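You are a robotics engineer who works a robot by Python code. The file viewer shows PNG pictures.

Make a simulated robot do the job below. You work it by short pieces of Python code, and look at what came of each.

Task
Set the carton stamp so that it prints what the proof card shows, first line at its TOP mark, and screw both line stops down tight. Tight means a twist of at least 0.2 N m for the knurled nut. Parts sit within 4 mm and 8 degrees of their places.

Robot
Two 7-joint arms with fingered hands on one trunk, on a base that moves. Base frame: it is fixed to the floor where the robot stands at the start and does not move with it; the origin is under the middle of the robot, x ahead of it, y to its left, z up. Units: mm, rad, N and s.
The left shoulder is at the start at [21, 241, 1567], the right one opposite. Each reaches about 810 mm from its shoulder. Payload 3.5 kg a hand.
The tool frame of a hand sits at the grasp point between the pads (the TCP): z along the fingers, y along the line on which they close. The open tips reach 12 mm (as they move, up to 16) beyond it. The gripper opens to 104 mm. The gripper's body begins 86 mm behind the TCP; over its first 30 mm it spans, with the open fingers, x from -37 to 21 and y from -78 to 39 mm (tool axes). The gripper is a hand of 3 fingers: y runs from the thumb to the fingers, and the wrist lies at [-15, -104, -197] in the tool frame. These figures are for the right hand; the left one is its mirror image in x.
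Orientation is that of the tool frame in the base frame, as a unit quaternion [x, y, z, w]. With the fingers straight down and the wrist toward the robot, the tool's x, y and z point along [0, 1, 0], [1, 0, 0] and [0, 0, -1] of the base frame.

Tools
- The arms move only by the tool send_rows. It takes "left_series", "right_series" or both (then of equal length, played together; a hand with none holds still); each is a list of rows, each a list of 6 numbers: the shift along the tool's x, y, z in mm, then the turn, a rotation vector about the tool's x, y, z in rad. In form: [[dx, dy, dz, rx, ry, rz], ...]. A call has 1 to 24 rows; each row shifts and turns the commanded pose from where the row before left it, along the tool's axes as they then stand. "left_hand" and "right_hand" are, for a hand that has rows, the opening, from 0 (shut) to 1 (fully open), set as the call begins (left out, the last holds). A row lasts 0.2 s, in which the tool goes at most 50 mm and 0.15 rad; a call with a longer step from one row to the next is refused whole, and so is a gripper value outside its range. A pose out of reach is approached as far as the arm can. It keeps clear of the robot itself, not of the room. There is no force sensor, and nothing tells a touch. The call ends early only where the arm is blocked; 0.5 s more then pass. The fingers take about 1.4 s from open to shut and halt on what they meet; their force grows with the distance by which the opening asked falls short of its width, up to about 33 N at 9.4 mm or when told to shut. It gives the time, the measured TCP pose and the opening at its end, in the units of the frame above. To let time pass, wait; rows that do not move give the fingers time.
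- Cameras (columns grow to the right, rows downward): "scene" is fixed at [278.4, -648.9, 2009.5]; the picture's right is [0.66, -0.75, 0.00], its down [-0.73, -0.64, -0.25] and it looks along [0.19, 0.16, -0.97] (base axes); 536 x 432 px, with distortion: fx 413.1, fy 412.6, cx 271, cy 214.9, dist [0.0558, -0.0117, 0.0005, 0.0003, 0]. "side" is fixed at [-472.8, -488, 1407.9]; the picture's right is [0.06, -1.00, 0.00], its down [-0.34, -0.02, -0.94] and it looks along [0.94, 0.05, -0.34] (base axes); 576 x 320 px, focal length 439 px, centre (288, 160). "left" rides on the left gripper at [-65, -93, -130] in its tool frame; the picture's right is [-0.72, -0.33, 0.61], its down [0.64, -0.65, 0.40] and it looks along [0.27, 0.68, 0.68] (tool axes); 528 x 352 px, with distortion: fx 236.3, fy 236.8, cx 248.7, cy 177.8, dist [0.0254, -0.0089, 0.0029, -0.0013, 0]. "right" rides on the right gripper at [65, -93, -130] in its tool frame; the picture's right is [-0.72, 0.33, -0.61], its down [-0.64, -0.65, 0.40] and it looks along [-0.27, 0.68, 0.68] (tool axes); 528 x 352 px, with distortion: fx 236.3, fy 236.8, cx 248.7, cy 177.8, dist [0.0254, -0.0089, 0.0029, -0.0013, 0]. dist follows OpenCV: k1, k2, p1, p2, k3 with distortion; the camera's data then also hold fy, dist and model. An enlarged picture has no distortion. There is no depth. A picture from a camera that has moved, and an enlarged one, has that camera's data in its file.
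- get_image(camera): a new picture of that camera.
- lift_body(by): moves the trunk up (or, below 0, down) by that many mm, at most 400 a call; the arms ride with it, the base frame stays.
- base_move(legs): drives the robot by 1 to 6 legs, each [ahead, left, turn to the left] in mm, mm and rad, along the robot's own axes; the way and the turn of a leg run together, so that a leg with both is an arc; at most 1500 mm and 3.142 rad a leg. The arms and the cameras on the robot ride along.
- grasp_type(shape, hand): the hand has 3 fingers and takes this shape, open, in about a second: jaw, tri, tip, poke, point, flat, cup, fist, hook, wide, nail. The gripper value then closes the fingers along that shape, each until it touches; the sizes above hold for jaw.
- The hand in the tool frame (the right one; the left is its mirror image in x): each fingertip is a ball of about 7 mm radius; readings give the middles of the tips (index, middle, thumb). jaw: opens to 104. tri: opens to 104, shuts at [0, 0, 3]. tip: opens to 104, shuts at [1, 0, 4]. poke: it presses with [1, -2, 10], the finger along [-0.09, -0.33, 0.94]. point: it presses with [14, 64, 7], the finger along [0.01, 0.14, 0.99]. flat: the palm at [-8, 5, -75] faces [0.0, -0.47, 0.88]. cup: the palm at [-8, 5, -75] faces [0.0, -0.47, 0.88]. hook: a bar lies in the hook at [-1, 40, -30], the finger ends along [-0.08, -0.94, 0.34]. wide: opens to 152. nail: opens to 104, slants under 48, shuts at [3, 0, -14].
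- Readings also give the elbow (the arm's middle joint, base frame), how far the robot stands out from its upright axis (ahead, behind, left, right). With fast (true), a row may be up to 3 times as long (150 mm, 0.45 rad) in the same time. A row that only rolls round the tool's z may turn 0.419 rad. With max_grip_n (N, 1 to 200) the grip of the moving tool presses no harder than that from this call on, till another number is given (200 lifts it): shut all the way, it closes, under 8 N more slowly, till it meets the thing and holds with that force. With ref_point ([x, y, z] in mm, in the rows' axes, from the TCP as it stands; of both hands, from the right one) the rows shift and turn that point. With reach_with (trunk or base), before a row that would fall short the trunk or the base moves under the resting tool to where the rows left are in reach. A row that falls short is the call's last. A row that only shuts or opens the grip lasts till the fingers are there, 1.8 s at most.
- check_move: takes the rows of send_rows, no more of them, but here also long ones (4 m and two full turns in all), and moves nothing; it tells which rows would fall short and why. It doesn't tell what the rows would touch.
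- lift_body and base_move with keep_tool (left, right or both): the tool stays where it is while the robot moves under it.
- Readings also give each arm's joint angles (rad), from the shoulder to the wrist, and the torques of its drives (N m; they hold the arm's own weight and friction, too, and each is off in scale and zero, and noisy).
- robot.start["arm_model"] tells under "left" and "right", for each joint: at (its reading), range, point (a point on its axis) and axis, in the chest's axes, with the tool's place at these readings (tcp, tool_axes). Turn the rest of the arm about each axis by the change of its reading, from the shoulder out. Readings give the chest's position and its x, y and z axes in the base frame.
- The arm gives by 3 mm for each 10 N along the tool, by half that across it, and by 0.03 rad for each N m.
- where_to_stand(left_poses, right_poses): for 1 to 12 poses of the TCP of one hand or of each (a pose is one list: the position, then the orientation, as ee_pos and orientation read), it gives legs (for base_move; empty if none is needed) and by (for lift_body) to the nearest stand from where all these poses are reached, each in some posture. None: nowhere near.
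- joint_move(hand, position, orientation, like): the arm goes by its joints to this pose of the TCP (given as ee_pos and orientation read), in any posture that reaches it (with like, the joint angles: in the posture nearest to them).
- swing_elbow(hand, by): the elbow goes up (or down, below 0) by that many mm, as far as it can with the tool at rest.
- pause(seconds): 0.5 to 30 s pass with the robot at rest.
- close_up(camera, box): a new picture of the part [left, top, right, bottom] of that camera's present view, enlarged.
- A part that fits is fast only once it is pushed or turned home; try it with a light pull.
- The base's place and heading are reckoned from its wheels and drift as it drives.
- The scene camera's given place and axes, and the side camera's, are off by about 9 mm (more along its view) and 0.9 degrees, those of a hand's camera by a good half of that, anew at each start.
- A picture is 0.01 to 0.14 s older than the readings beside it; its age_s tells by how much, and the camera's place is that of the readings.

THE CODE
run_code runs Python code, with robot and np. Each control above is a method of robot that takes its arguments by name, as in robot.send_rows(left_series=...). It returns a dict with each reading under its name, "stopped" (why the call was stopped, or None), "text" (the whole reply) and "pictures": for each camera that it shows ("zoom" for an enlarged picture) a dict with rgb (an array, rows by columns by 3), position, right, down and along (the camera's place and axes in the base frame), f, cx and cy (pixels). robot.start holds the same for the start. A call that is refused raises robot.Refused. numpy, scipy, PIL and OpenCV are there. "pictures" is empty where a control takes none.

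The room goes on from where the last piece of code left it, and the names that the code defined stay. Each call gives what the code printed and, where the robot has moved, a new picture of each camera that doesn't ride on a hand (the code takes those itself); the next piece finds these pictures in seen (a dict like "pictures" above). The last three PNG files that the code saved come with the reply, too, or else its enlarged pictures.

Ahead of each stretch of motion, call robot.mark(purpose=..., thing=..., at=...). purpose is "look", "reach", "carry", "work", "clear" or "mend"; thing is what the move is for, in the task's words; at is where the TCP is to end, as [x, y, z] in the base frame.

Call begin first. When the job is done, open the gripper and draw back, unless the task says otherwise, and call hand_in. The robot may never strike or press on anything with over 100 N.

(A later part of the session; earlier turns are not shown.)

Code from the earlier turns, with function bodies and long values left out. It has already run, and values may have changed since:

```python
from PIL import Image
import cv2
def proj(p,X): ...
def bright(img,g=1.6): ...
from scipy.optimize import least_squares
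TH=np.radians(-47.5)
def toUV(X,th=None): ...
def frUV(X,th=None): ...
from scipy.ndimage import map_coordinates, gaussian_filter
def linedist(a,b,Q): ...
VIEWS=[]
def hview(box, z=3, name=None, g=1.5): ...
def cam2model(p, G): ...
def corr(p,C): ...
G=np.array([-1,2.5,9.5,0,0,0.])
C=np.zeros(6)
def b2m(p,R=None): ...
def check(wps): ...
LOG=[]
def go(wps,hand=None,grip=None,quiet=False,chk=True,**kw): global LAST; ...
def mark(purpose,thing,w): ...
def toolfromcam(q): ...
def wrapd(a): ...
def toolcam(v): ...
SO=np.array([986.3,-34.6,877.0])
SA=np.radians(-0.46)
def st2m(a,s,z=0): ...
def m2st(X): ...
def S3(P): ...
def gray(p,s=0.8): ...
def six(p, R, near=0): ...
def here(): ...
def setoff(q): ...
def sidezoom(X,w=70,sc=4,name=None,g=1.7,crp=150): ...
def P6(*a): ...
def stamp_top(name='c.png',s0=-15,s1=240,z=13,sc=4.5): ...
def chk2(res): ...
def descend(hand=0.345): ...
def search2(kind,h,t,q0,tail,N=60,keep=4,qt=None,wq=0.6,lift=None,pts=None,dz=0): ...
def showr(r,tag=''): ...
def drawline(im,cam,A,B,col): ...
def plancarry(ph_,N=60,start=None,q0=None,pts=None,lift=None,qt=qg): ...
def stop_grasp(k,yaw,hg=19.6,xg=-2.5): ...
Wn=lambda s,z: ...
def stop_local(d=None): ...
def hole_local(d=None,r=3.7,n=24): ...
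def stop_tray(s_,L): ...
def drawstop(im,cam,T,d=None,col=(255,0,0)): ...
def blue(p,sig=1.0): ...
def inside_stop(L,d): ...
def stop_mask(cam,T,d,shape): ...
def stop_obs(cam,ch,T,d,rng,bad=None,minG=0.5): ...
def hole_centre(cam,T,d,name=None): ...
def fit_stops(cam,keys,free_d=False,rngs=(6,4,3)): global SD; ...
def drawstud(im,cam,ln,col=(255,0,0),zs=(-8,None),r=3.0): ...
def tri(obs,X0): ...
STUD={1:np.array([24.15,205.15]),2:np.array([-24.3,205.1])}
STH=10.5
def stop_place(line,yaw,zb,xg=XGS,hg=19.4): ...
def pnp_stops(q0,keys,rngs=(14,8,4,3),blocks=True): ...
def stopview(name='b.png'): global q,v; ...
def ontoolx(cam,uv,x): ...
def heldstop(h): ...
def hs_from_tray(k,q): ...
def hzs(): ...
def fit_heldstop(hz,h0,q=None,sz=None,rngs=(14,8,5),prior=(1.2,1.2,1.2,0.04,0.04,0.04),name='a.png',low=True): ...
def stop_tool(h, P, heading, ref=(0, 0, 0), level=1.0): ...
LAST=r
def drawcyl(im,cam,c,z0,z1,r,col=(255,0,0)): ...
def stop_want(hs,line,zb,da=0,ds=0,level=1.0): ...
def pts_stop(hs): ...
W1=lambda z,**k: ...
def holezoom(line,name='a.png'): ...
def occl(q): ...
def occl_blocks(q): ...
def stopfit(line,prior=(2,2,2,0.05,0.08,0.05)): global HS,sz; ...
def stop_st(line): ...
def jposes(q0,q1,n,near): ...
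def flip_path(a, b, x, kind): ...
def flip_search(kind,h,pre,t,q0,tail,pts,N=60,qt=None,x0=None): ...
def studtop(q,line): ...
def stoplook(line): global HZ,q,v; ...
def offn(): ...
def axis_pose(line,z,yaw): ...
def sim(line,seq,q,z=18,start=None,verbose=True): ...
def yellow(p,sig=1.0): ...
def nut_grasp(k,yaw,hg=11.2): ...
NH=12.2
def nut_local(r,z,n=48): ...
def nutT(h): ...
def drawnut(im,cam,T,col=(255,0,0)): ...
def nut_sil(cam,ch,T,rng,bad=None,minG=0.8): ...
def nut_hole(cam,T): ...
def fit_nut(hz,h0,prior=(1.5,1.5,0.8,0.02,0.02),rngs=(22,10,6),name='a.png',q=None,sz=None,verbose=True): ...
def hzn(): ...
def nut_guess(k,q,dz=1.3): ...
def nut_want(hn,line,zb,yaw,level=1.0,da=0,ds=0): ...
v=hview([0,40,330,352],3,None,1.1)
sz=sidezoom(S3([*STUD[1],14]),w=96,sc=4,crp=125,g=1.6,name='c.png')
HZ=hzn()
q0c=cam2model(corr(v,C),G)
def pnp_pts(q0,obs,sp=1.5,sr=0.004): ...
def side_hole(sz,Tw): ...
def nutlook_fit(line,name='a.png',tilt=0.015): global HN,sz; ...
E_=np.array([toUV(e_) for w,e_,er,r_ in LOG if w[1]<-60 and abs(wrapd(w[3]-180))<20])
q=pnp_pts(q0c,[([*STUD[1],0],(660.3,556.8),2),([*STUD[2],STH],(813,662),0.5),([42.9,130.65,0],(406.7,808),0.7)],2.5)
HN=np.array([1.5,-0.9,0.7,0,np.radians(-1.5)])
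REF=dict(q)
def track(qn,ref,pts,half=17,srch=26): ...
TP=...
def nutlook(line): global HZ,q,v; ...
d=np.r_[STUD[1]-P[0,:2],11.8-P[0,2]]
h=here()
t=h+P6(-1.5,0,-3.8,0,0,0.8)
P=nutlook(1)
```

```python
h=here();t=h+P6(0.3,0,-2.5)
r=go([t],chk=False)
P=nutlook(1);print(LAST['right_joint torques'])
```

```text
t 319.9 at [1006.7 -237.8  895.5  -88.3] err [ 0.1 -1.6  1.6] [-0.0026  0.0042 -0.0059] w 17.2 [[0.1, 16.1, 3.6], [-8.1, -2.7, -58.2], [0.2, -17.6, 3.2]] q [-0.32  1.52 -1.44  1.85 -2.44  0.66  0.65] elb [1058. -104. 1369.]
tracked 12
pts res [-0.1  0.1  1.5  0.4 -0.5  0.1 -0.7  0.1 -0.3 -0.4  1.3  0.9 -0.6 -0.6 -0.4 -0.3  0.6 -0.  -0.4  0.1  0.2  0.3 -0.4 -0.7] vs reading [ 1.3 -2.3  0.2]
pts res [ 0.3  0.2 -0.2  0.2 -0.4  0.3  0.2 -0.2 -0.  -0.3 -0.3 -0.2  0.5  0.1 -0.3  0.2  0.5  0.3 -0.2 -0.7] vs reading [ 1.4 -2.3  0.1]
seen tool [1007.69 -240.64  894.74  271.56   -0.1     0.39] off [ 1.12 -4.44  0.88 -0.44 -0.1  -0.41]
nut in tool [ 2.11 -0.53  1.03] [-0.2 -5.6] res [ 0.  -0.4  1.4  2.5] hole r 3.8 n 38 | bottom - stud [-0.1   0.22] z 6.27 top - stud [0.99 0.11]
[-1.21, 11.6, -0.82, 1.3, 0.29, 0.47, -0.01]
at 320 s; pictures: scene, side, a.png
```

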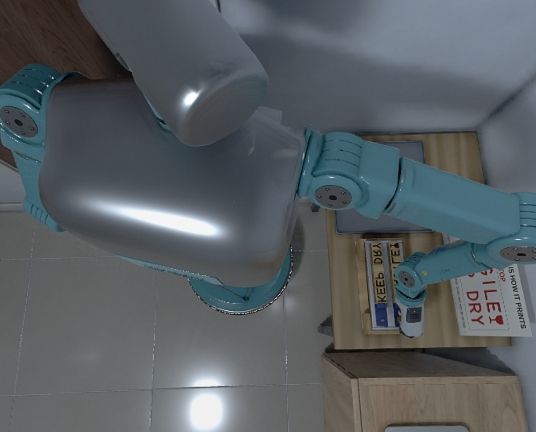

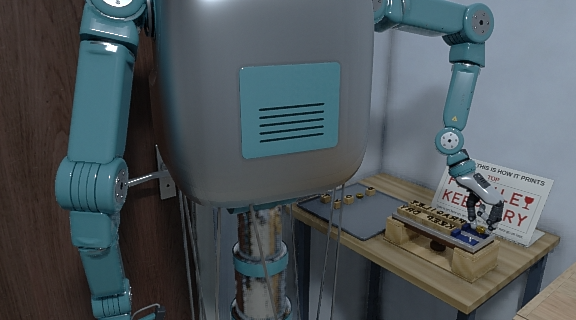

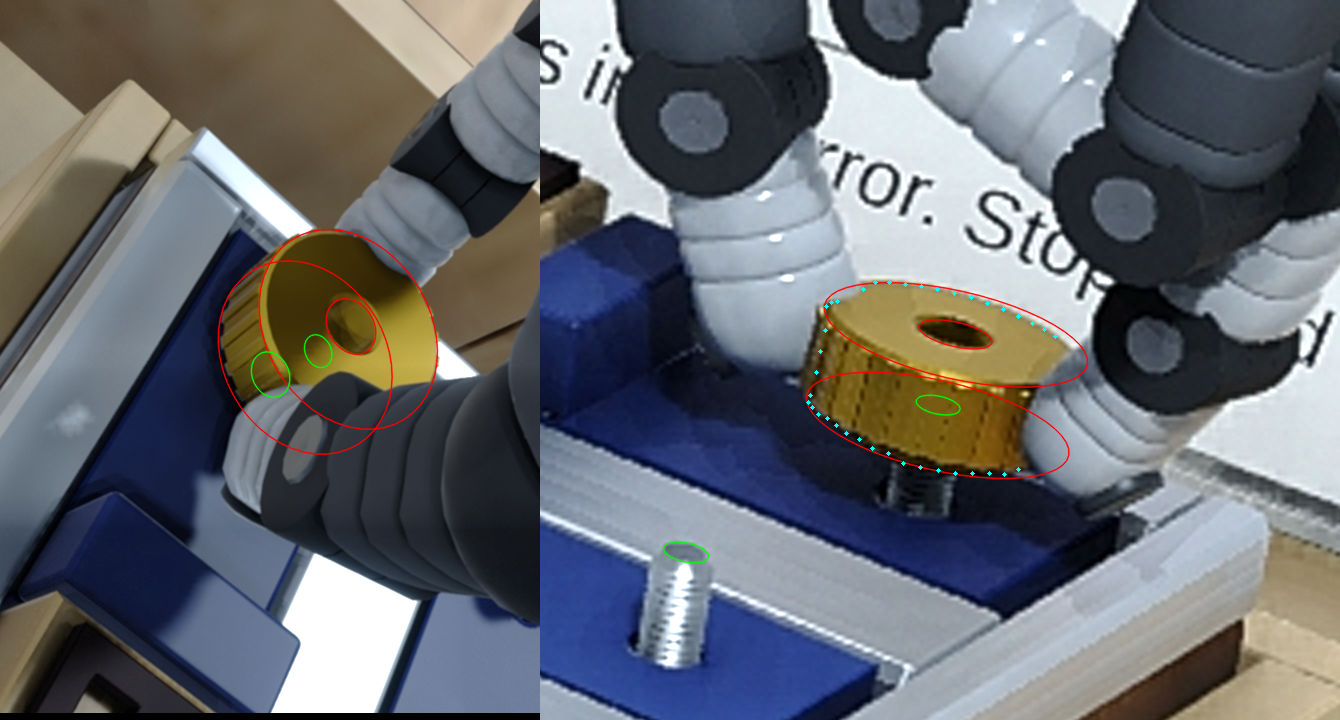

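```python
h=here();t=h+P6(-0.9,0,-2.2)
r=go([h+P6(-0.9,0,-0.5),t],chk=False)
P=nutlook(1);print(LAST['right_joint torques'])
```

```text
t 320.7 at [1006.3 -238.1  892.1  -88.2] err [ 0.6 -1.9  0.4] [-0.0026  0.0042 -0.0041] w 17.1 [[0.1, 16.1, 3.6], [-8.1, -2.7, -58.2], [0.2, -17.6, 3.2]] q [-0.32  1.51 -1.43  1.85 -2.44  0.67  0.66] elb [1060. -105. 1363.]
tracked 12
pts res [ 0.1  0.4  1.9  0.3 -0.6  0.1 -0.8  0.2  0.1 -1.3  1.4  1.1 -1.  -0.4 -0.5 -0.5  0.3 -0.2 -0.5  0.4  0.1  0.2 -0.4 -0.5] vs reading [ 0.6 -2.2  0.2]
pts res [ 0.5  0.6 -0.2  0.3 -0.4  0.4  0.7 -1.1 -0.4 -0.1 -0.3 -0.4  0.2 -0.  -0.3  0.6  0.3  0.1 -0.1 -0.5] vs reading [ 0.7 -2.2  0.1]
seen tool [1006.55 -240.95  892.38  271.44   -0.07    0.48] off [ 0.88 -4.74  0.72 -0.56 -0.07 -0.32]
nut in tool [ 1.48 -0.69  0.61] [-0.1 -2.4] res [ 0.  -0.5  0.1  1.6] hole r 3.9 n 36 | bottom - stud [-1.18  0.35] z 4.29 top - stud [-0.78  0.29]
[-1.1, 11.46, -1.43, 1.75, 0.36, 0.63, -0.06]
at 321 s; pictures: scene, side, a.png
```

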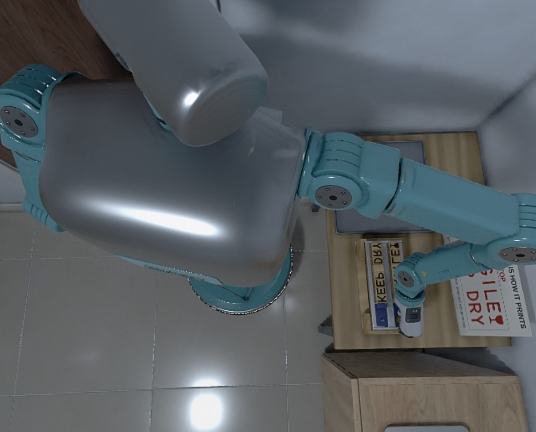

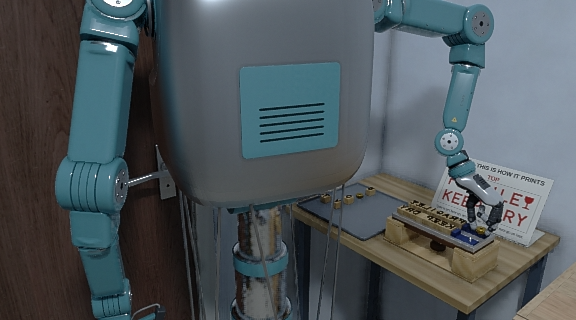

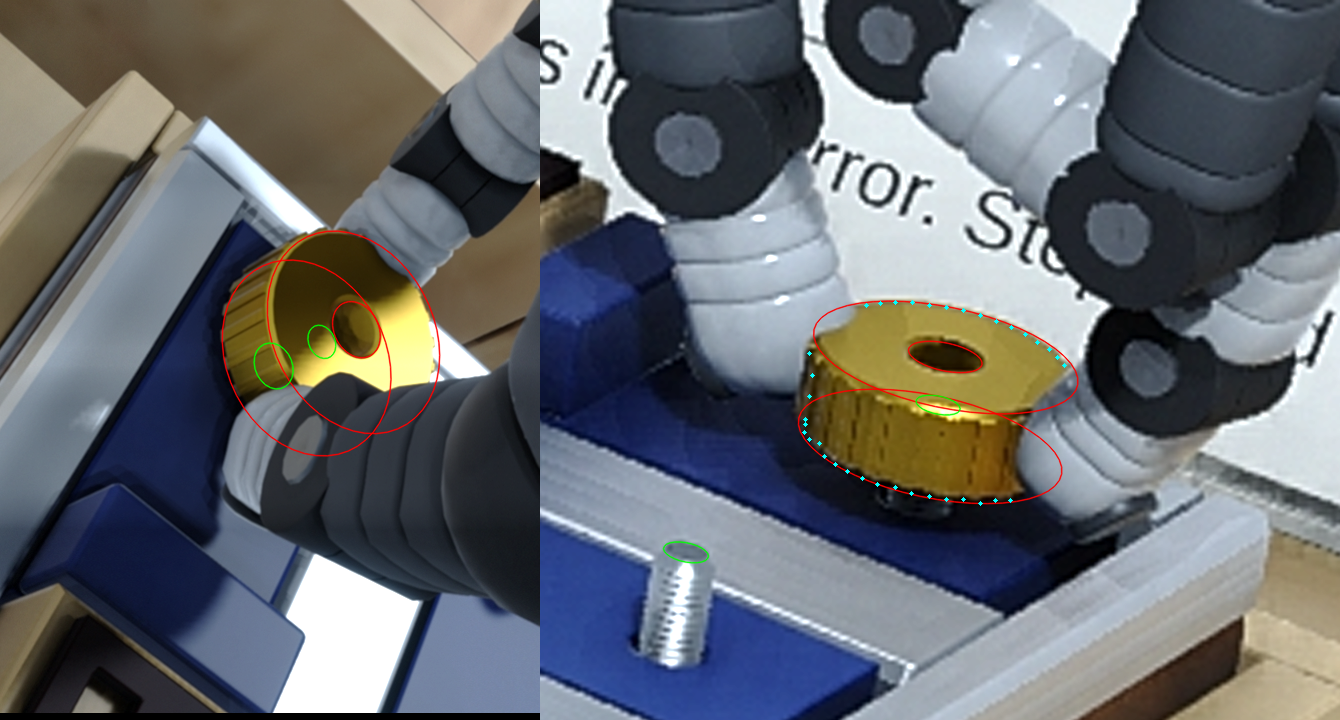

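```python
h=here();t=h+P6(0.4,0.3,-2.0)
r=go([t],chk=False)
P=nutlook(1);print(LAST['right_joint torques'])
```

```text
t 321.0 at [1006.2 -238.1  891.7  -88.2] err [ 0.2 -2.2  2. ] [-0.008   0.0017 -0.0041] w 17.2 [[0.1, 16.1, 3.6], [-8.1, -2.7, -58.2], [0.2, -17.6, 3.2]] q [-0.32  1.51 -1.43  1.84 -2.44  0.67  0.65] elb [1059. -106. 1362.]
tracked 12
pts res [ 0.3  0.7  2.1  0.  -0.3  0.1 -0.5  0.3 -0.1 -0.2 -0.3 -0.5 -0.5 -0.1 -0.4 -0.4  0.  -0.1  0.   0.6  0.2  0.1 -0.4 -0.4] vs reading [ 0.6 -2.3  0. ]
pts res [ 0.5  0.5 -0.2  0.2 -0.3  0.3  0.2 -0.3 -0.1 -0.5 -0.2 -0.2 -0.3 -0.3 -0.1 -0.   0.   0.6  0.5  0.  -0.1 -0.5] vs reading [ 0.6 -2.3 -0. ]
seen tool [1006.51 -240.86  891.93  271.46   -0.28    0.49] off [ 0.43 -4.95  2.27 -0.54 -0.28 -0.31]
nut in tool [ 1.51 -0.64  0.2 ] [-0.2 -2.1] res [ 0.1 -0.8 -0.2  2. ] hole r 3.9 n 37 | bottom - stud [-1.13  0.36] z 4.24 top - stud [-0.8   0.25]
[-0.49, 10.67, -0.62, 1.35, 0.15, 0.19, -0.09]
at 321 s; pictures: scene, side, a.png
```

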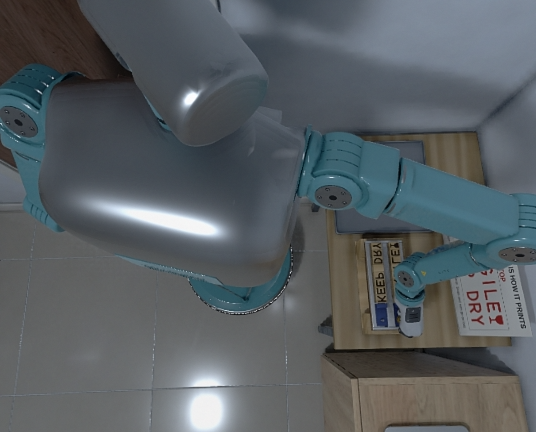

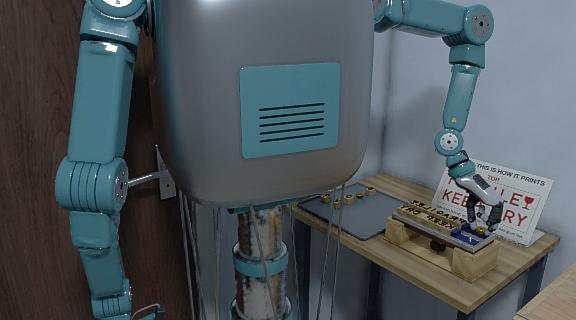

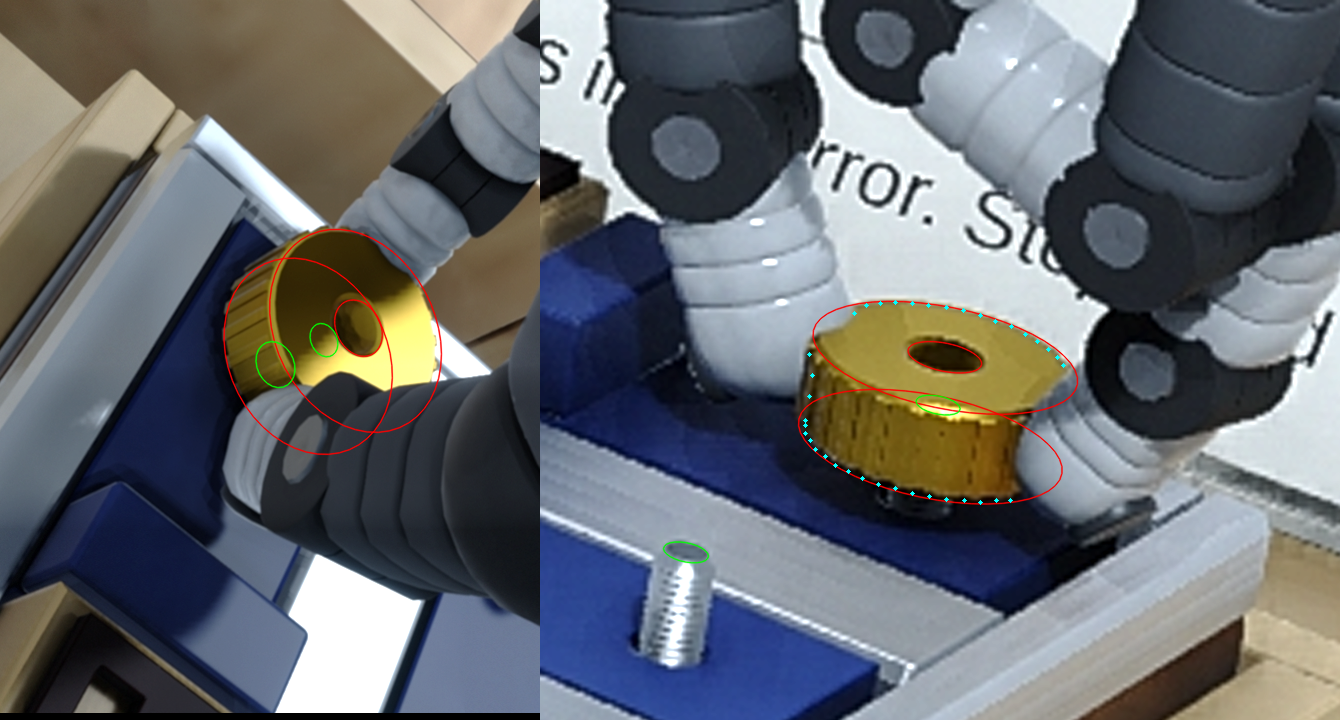

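```python
for v_ in VIEWS:
    if 'fit' not in v_: continue
    a_=six(*toolfromcam(v_['fit']),180);b_=six(*toolfromcam(cam2model(corr(v_,C),G)),180);c_=b2m(*v_['tool'])
    if a_[1]<-40: print(a_[:4].round(0),'seen-pred',(a_-b_)[:3].round(1),'seen-reading',(a_[:3]-c_[:3]).round(1))
```

```text
[1009.  -44.  921.  179.] seen-pred [-0.   0.6 -0.5] seen-reading [ 0.4  0.2 -0.8]
[1007.  -95.  906.   89.] seen-pred [ 1.2  0.8 -0.2] seen-reading [ 1.  -0.8 -0.8]
[1009. -122.  902.  180.] seen-pred [-0.2 -0.7 -0.6] seen-reading [ 0.5 -0.3 -1.2]
[1009. -115.  899.  180.] seen-pred [ 0.8 -0.4 -0.3] seen-reading [ 1.2 -1.  -0.4]
[1011. -135.  898.  180.] seen-pred [-0.  -0.1 -0.8] seen-reading [ 0.3 -1.6  0. ]
[1008. -154.  900.  180.] seen-pred [ 0.5  0.5 -0.7] seen-reading [ 1.3 -0.1 -1.1]
[1008. -176.  902.  180.] seen-pred [-0.3 -0.2 -0.4] seen-reading [ 2.2 -1.7 -0.2]
[1009. -194.  901.  180.] seen-pred [ 0.5 -0.1  0.2] seen-reading [ 1.  -0.1  0.3]
[961. -51. 900. 179.] seen-pred [-0.5 -0.3 -0.2] seen-reading [ 0.3  0.8 -0.2]
[965. -75. 900. 180.] seen-pred [ 0.9  0.9 -0.1] seen-reading [ 0.1 -0.5 -0.5]
[963. -92. 903. 179.] seen-pred [0.2 0.8 0.3] seen-reading [1.5 0.2 0.7]
[ 962. -115.  901.  179.] seen-pred [ 1.6 -1.2  0.1] seen-reading [ 1.4 -1.3  0.6]
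[ 961. -132.  901.  179.] seen-pred [ 2.5 -1.1 -1.2] seen-reading [ 0.8  0.1 -0. ]
[ 962. -152.  901.  179.] seen-pred [ 1.4 -0.7  0.1] seen-reading [ 1.  -1.3  0.8]
[ 963. -178.  902.  179.] seen-pred [2.4 0.4 0.3] seen-reading [ 0.5 -0.7  0.4]
[ 960. -194.  898.  179.] seen-pred [ 2.3 -0.2 -0.4] seen-reading [ 2.1  0.2 -0.5]
at 321 s; pictures: none, as the robot has not moved
```

```python
OFK=np.array([[30,1.5,-1.0],[90,1.5,-1.0],[180,2.25,-2.0],[272,1.1,-4.6]])
def offy(yaw): return np.array([np.interp(yaw,OFK[:,0],OFK[:,i]) for i in (1,2)])
def ring(line,yaw,z,hn=(0.4,-0.5),ty=0):
    a=np.radians(yaw);x=np.array([-np.sin(a),np.cos(a)]);y=np.array([np.cos(a),np.sin(a)])
    return P6(st2m(*STUD[line],0)[:2]-hn[0]*x-hn[1]*y-offy(yaw),z,yaw,0,ty)
h=here();print(h.round(2),ring(1,272,h[2],(1.5,-0.6)).round(2))
def nutz(line,name=None,sc=4):
    # height of the nut's underside over the stop, from its hole in the side camera (nut on the stud's axis)
    global sz
    sz=sidezoom(S3([*STUD[line],12]),w=96,sc=4,crp=125,g=1.0);z=NZ[line]
    for it in range(3):
        Tw=lambda L:S3(np.c_[STUD[line][0]+np.atleast_2d(L)[:,0],STUD[line][1]+np.atleast_2d(L)[:,1],z+np.atleast_2d(L)[:,2]])
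        sb=side_hole(sz,Tw);uv=proj(sz,Tw([sb[0],sb[1],NH]))[0]
        z=z+(uv[1]-proj(sz,Tw([0,0,NH]))[0][1])/(proj(sz,Tw([0,0,NH+1]))[0][1]-proj(sz,Tw([0,0,NH]))[0][1])
    print('nut z %.2f side offset px %.1f hole r %.1f'%(z,uv[0]-proj(sz,Tw([0,0,NH]))[0][0],sb[2]))
    im=bright(sz['rgb'],1.6).copy();drawnut(im,sz,Tw)
    if name: Image.fromarray(im).save(name)
    return z
NZ={1:4.2,2:4.2};z0=nutz(1)
mark('work','knurled nut',ring(1,40,h[2]))
ys=np.linspace(272,180,12)[1:]
p=[ring(1,y,h[2]-(272-y)/360,(1.5,-0.6),0.8*(y-180)/92) for y in ys]
print(check(p))
r=go(p,grip=20)
z1=nutz(1,'a.png');print(LAST['right_joint torques'])
HZ=hview([140,140,300,280],6,'b.png')
```

```text
[1006.07 -235.9   889.66  272.     -0.      0.8 ] [1006.22 -235.99  889.66  272.      0.      0.  ]
nut z 4.09 side offset px -1.9 hole r 3.8
every row is in reach
t 323.5 at [1006.3 -236.6  892.2  179.9] err [ 0.4 -0.2  2.8] [-0.0011  0.0026 -0.0023] w 17.8 [[1.2, 15.2, 4.3], [-8.1, -2.7, -58.2], [0.2, -17.6, 3.2]] q [-0.52  1.44 -1.35  1.23  0.12  0.84 -0.51] elb [1048. -119. 1348.]
nut z 4.65 side offset px -16.1 hole r 4.9
[-3.99, 11.61, -1.98, -1.53, -0.17, 0.12, -0.01]
at 323 s; pictures: scene, side, a.png, b.png
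```

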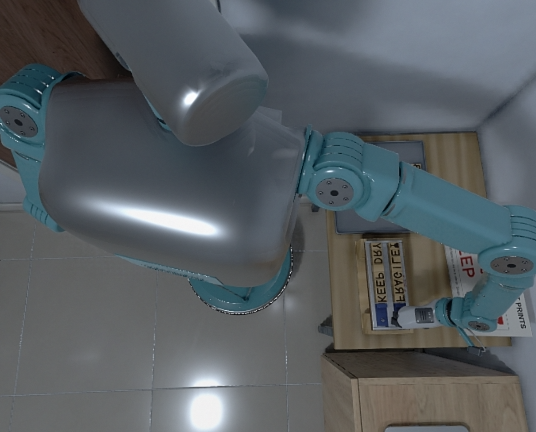

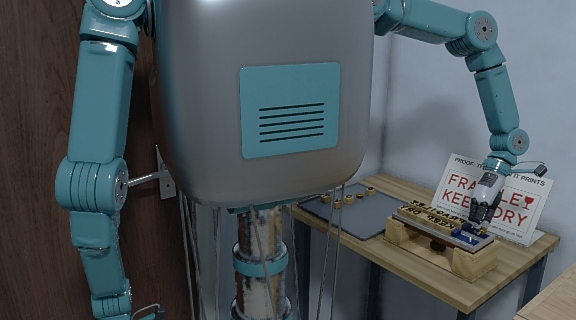

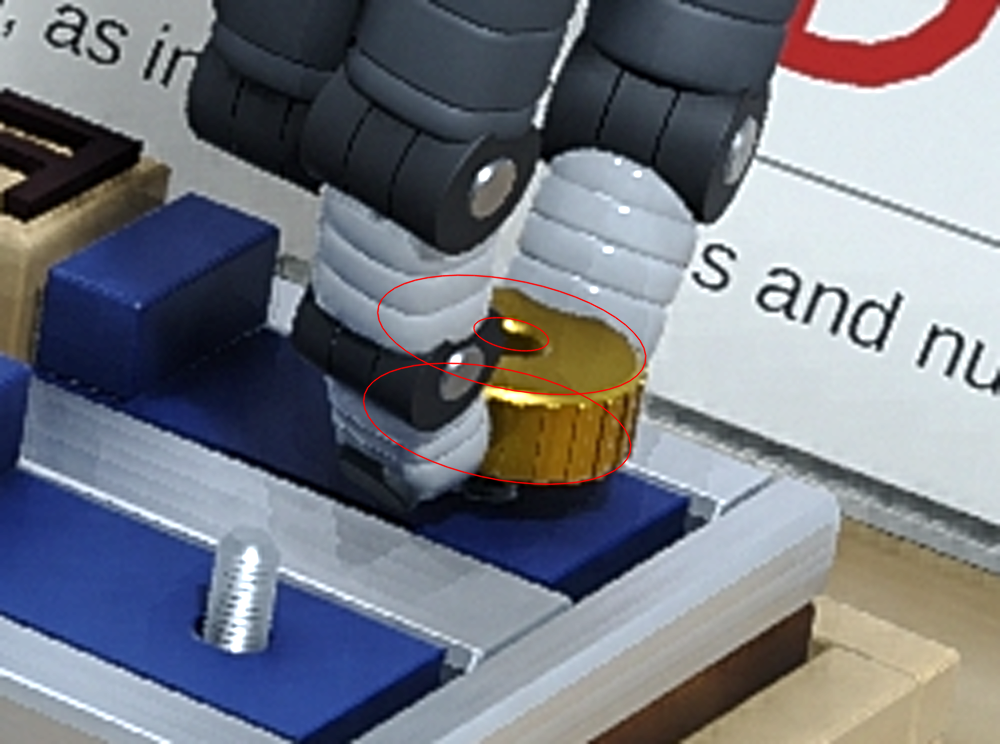

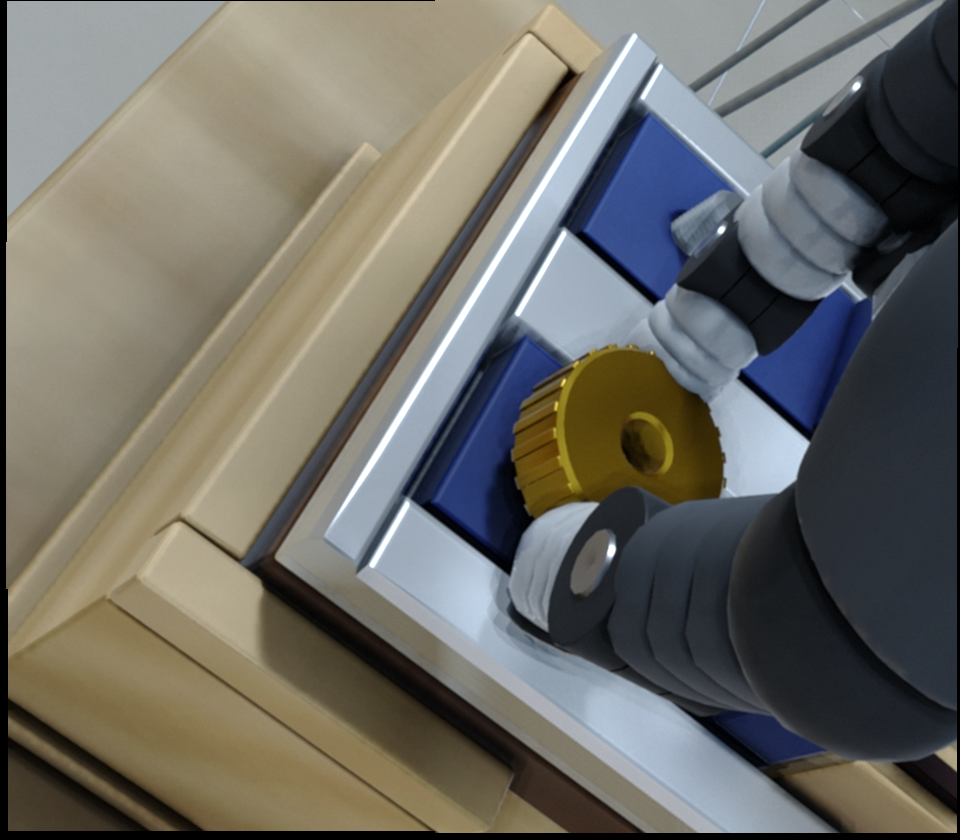

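```python
h=here();ys=np.linspace(180,45,18)[1:]
p=[ring(1,y,h[2]+0.6-(180-y)/360,(1.5,-0.6)) for y in ys]
r=go(p)
z1=nutz(1,'a.png');print(LAST['right_joint torques'])
HZ=hview([140,140,300,280],6,'b.png')
```

```text
t 327.2 at [1009.9 -240.5  890.4   44.6] err [ 1.2 -0.9  0.7] [-0.0002  0.008  -0.0078] w 17.7 [[1.2, 15.2, 4.3], [-8.1, -2.7, -58.2], [0.2, -17.6, 3.2]] q [-0.9   1.21 -1.25  1.41  1.84  1.26  0.13] elb [1011. -184. 1325.]
nut z 3.36 side offset px 14.9 hole r 5.0
[-6.0, 7.09, -2.02, -0.19, 0.49, 0.38, -0.14]
at 327 s; pictures: scene, side, a.png, b.png
```

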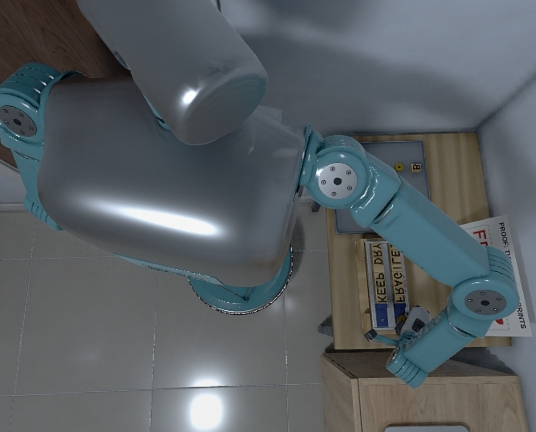

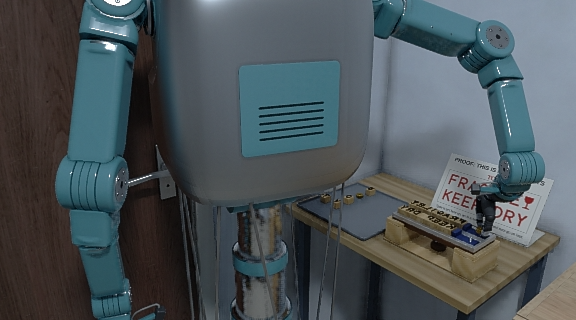

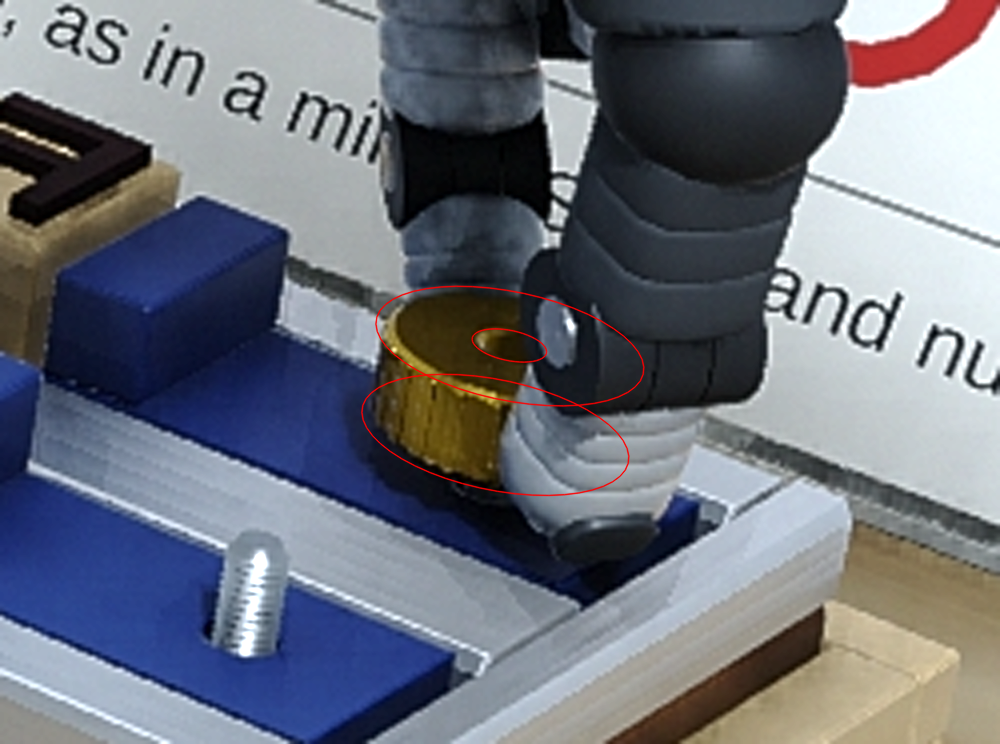

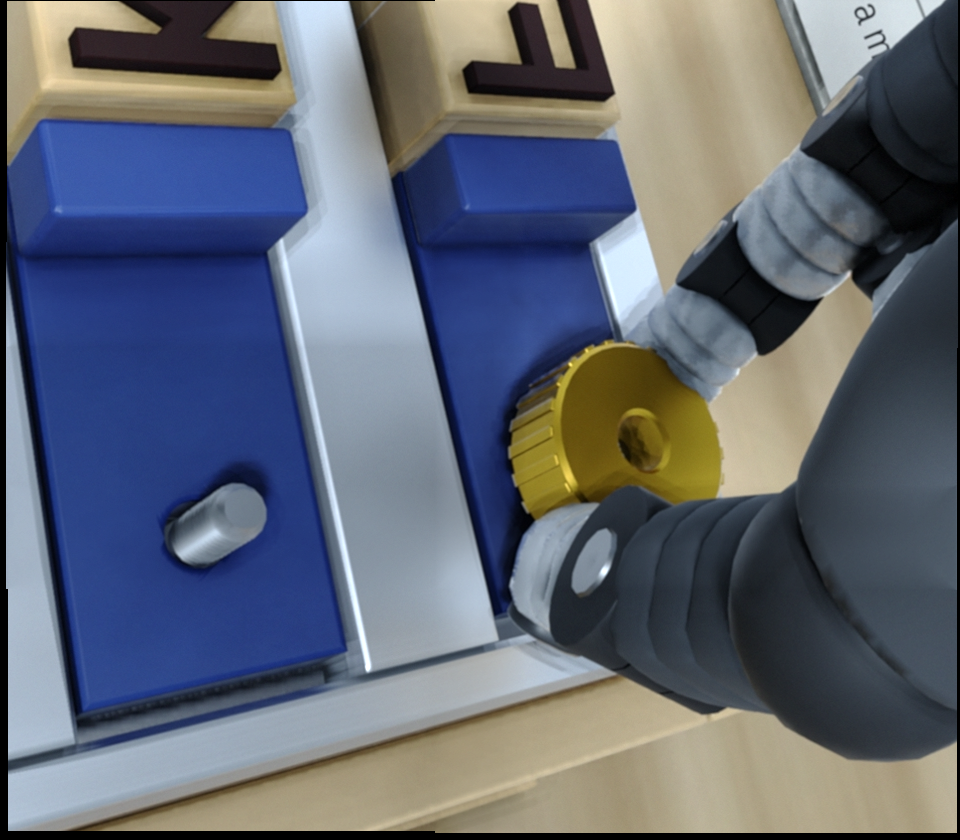

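```python
import inspect
print(here())
print(OFK if 'OFK' in globals() else None)
print(NZ)
```

```text
[1008.78711386 -239.573671    889.6295125    45.            0.            0.        ]
[[ 30.     1.5   -1.  ]
 [ 90.     1.5   -1.  ]
 [180.     2.25  -2.  ]
 [272.     1.1   -4.6 ]]
{1: 4.2, 2: 4.2}
at 327 s; pictures: none, as the robot has not moved
```

```python
sz=sidezoom(S3([*STUD[1],12]),w=96,sc=4,crp=140,g=1.6,name='a.png')
q=hview([150,60,400,260],z=3,name='b.png')
print(LAST['right_fingertips'],LAST['right_grip_width'])
```

```text
[[1.2, 15.2, 4.3], [-8.1, -2.7, -58.2], [0.2, -17.6, 3.2]] 17.7
at 327 s; pictures: a.png, b.png
```

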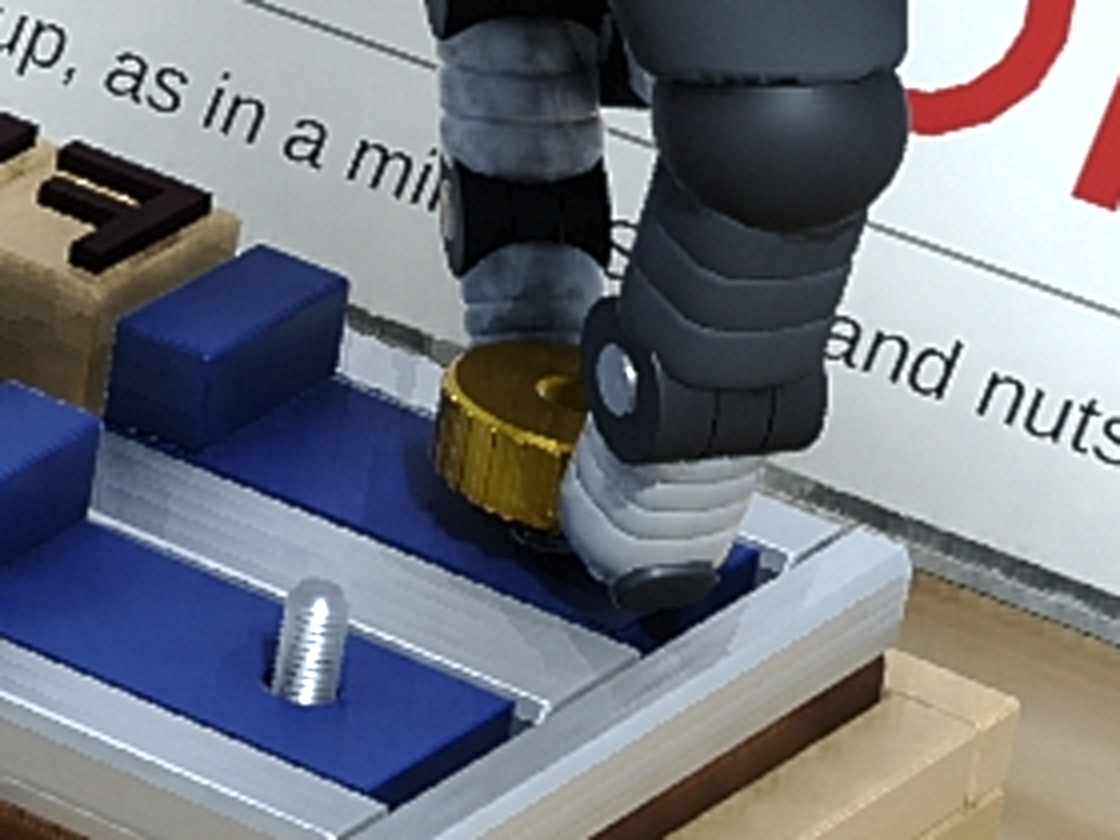

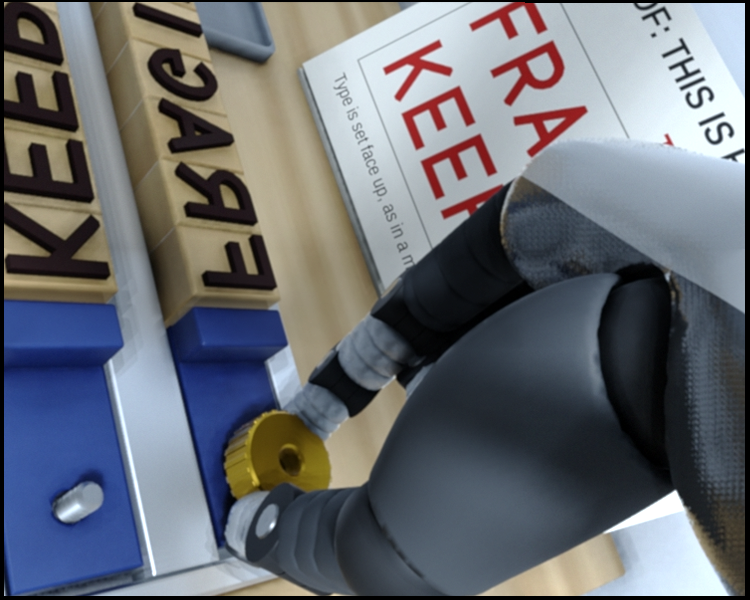

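```python
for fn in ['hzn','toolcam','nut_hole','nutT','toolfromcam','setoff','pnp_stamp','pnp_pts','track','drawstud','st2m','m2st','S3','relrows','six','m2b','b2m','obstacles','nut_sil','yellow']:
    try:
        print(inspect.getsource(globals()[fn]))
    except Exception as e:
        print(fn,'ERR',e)
print(HN, TH, G)
for l in LOG[-8:]:
    print(np.round(l[0],1),toUV(l[1]).round(1),l[3]['right_grip_width'],l[3]['right_fingertips'])
```

```text
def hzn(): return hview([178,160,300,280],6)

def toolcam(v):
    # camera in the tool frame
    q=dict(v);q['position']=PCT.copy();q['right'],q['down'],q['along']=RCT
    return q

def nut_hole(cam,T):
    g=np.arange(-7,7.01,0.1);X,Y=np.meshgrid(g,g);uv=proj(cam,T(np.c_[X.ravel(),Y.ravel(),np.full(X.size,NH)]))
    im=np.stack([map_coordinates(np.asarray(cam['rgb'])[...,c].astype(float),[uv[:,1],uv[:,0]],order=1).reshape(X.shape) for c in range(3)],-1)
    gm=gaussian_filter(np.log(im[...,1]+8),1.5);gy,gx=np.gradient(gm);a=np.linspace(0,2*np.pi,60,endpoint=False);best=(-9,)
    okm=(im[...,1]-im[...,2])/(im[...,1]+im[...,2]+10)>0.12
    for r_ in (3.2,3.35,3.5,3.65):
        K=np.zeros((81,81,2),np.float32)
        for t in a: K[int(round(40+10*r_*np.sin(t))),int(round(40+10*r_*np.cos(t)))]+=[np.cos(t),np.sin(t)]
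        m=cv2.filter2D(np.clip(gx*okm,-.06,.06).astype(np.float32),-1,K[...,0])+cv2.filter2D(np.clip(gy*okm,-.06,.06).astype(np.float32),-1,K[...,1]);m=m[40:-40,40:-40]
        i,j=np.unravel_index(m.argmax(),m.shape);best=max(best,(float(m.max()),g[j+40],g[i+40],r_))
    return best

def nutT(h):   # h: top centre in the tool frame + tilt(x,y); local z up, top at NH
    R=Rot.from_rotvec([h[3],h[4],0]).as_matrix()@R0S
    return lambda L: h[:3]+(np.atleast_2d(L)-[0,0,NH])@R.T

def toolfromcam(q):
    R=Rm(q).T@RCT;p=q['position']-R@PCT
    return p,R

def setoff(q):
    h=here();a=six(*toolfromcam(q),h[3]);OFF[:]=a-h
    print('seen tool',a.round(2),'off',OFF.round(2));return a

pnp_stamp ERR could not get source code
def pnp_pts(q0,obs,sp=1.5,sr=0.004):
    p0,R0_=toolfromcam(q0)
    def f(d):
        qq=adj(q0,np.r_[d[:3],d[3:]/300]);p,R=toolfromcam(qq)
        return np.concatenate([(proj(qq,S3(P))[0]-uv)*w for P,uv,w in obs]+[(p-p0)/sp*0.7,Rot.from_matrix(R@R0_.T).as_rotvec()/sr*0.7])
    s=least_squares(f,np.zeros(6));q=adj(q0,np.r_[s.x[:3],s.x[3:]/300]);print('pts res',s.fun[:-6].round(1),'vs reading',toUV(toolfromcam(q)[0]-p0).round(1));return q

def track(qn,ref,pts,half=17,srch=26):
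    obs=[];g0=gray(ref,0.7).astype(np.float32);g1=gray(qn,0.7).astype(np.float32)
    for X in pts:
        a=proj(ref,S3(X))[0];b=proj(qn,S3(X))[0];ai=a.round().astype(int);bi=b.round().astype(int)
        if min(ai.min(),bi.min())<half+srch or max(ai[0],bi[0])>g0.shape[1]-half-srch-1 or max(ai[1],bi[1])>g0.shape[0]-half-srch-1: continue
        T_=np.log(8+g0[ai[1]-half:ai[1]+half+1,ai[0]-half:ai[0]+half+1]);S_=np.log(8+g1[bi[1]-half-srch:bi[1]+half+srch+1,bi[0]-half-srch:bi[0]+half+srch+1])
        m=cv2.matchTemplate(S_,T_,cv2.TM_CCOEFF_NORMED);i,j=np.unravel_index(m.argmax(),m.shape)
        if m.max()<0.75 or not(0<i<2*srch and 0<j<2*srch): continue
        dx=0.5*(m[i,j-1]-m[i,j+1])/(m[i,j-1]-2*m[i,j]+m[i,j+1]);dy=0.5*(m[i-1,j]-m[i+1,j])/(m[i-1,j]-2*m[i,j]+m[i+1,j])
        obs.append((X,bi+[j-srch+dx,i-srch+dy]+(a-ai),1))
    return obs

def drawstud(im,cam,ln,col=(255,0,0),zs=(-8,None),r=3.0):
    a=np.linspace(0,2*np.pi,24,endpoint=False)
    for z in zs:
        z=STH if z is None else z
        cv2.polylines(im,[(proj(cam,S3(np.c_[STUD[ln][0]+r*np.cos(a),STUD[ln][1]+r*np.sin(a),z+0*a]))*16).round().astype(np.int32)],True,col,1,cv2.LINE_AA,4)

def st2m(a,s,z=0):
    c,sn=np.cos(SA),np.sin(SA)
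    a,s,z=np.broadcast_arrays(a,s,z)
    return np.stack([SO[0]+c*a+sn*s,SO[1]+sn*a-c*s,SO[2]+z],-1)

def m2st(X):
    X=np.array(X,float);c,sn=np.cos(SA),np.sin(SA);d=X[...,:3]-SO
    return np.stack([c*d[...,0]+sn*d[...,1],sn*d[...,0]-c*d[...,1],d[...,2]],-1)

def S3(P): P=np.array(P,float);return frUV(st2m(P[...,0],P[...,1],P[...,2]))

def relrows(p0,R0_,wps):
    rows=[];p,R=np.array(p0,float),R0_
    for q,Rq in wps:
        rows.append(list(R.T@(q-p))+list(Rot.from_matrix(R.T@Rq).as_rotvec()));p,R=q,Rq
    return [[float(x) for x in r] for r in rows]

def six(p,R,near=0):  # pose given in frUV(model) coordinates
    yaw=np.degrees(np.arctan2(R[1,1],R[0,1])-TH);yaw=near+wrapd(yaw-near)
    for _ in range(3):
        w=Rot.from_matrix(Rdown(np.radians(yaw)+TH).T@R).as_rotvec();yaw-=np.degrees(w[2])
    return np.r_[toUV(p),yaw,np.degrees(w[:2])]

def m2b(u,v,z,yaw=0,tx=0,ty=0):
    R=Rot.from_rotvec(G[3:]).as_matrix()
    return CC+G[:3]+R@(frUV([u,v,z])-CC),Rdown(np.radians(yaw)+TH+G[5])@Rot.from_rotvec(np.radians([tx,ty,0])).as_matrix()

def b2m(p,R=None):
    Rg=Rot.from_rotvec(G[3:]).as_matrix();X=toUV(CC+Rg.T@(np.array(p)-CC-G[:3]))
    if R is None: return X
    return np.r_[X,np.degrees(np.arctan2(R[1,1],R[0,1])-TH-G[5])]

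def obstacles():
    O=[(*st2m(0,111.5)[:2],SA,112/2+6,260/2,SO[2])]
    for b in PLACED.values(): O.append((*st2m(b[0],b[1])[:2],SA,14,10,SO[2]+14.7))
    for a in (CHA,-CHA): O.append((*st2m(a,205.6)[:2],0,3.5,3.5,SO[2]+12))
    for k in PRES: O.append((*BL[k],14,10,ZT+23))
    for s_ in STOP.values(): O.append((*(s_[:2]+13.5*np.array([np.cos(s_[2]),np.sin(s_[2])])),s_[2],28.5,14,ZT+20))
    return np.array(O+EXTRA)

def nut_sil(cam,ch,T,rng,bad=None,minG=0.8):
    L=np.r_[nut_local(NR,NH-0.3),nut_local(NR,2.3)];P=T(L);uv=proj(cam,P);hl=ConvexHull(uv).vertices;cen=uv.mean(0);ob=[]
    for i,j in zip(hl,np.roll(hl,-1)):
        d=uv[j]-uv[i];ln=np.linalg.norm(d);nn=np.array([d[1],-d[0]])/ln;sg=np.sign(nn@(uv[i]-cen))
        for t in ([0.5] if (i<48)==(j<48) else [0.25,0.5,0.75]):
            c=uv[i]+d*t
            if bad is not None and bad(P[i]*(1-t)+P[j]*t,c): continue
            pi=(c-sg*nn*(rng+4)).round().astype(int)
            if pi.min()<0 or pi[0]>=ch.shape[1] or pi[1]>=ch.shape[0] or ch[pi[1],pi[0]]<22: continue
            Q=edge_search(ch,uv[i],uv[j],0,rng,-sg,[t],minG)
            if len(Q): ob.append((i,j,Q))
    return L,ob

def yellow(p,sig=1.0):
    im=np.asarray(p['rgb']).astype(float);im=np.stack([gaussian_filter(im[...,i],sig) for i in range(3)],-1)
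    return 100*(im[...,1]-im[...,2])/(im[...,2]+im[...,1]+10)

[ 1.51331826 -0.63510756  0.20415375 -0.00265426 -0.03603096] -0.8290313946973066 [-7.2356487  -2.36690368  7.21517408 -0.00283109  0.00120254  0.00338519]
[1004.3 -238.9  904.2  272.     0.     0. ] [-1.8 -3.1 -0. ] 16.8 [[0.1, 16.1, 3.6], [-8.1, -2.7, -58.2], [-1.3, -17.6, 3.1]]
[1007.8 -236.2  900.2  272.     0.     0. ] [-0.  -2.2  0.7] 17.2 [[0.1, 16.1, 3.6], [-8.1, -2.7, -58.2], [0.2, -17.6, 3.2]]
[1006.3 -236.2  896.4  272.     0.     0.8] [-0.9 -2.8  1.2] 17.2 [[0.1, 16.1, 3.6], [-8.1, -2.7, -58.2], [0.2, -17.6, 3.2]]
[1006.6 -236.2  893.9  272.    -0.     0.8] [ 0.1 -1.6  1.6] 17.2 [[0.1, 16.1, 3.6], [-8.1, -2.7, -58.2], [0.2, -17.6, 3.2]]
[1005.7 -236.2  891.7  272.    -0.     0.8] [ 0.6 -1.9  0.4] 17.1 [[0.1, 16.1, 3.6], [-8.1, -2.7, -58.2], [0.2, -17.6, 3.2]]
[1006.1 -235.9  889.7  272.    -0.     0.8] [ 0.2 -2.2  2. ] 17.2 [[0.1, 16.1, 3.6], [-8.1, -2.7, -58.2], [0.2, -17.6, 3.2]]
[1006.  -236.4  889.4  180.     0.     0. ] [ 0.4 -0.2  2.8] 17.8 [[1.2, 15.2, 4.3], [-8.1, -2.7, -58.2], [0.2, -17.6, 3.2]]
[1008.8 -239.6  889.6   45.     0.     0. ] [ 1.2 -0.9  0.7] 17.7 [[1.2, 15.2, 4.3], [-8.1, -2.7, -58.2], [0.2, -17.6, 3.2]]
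at 327 s; pictures: none, as the robot has not moved
```

```python
h=here();w1=h+P6(0,0,4);w2=h+P6(0,0,8)
mark('work','knurled nut',w2)
r=go([h,w1,w2],hand=0.31)
def nut_in_tool(ztool,h0=(1.0,0.0)):
    global HZ
    HZ=hzn();tq=toolcam(HZ);h=np.r_[h0,ztool,0,0]
    for it in range(2):
        T=nutT(h);hb=nut_hole(tq,T);h[:3]=T([hb[1],hb[2],NH])[0]
    im=bright(tq['rgb'],1.4).copy();drawnut(im,tq,nutT(h));Image.fromarray(im).save('b.png')
    return h,hb
print(nut_in_tool(9))
NZ[1]=nutz(1,'a.png')
```

```text
t 329.1 at [1009.6 -240.8  900.4   44.9] err [ 0.8 -1.2  2.7] [-0.0002  0.008  -0.0022] w 32.2 [[-0.8, 22.8, 4.4], [-8.5, -3.8, -47.4], [0.4, -24.0, 3.5]] q [-0.88  1.24 -1.31  1.45  1.86  1.3   0.13] elb [1015. -177. 1326.]
(array([3.5, 0.3, 9. , 0. , 0. ]), (3.2431273460388184, np.float64(-2.4868995751603507e-14), np.float64(-2.4868995751603507e-14), 3.35))
nut z 2.99 side offset px 18.3 hole r 4.6
at 329 s; pictures: scene, side, b.png, a.png
```

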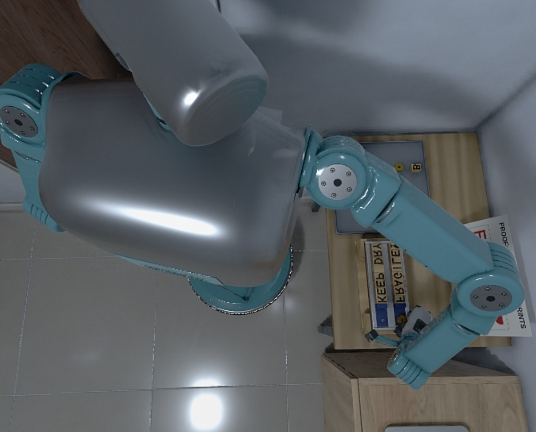

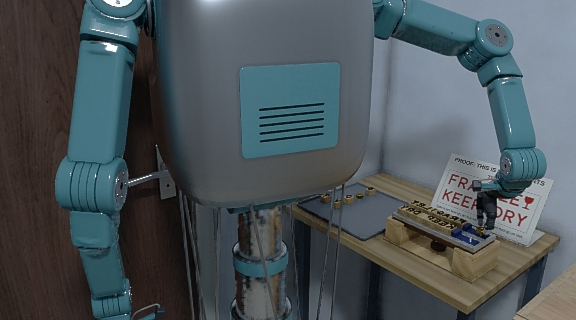

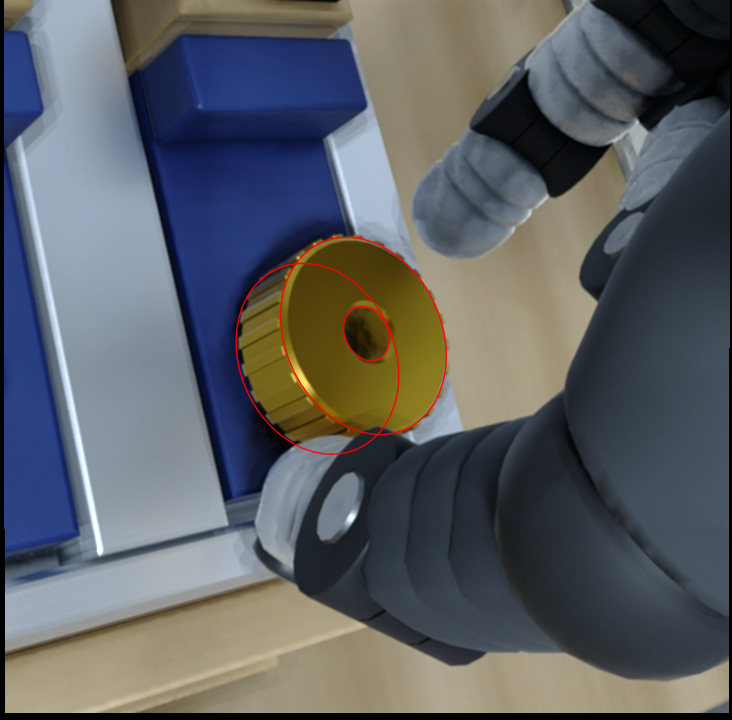

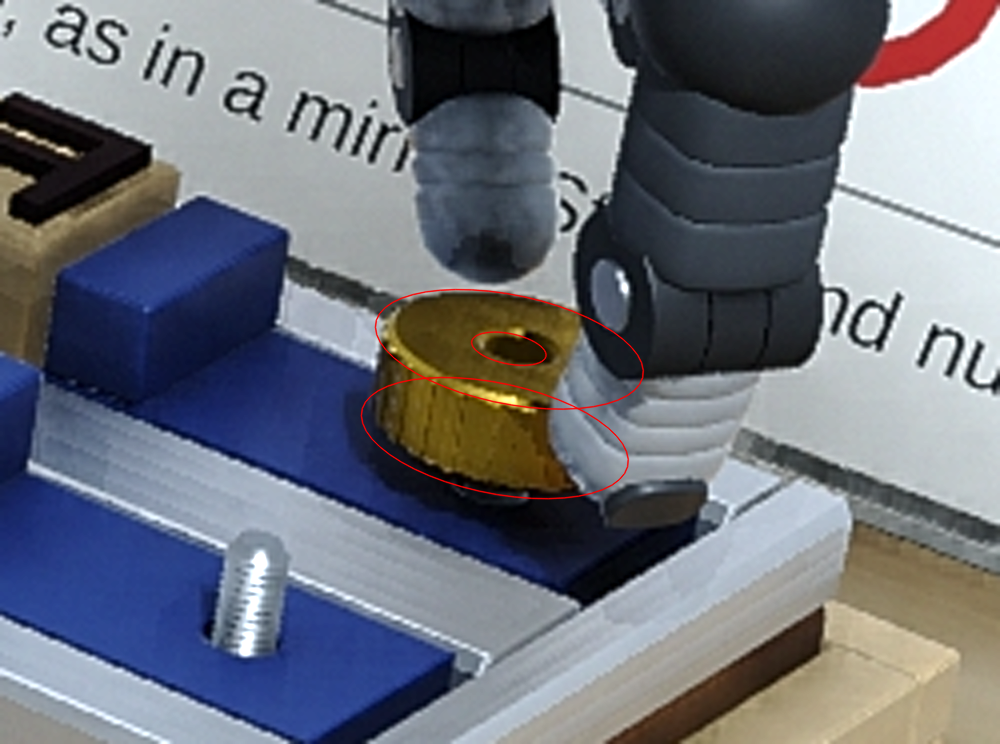

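```python
sz2=sidezoom(S3([*STUD[2],8]),w=96,sc=8,crp=60,g=1.0)
im=bright(sz2['rgb'],1.5).copy();drawstud(im,sz2,2,(255,0,0),(0,STH-1.0),3.0);drawstud(im,sz2,2,(0,255,0),(None,),2.1)
Image.fromarray(im).save('a.png')
X=S3([*STUD[2],10]);J=np.array([proj(sz2,X+frUV(d))[0]-proj(sz2,X)[0] for d in np.eye(3)]).T
print(J.round(1), SA, SO)
qs=stamp_top('c.png',s0=130,s1=245,z=5,sc=8)
```

```text
[[ 10.5 -18.6   2.7]
 [ -6.3  -7.7 -17.6]] -0.008028514559173916 [986.3 -34.6 875.3]
at 329 s; pictures: a.png, c.png
```

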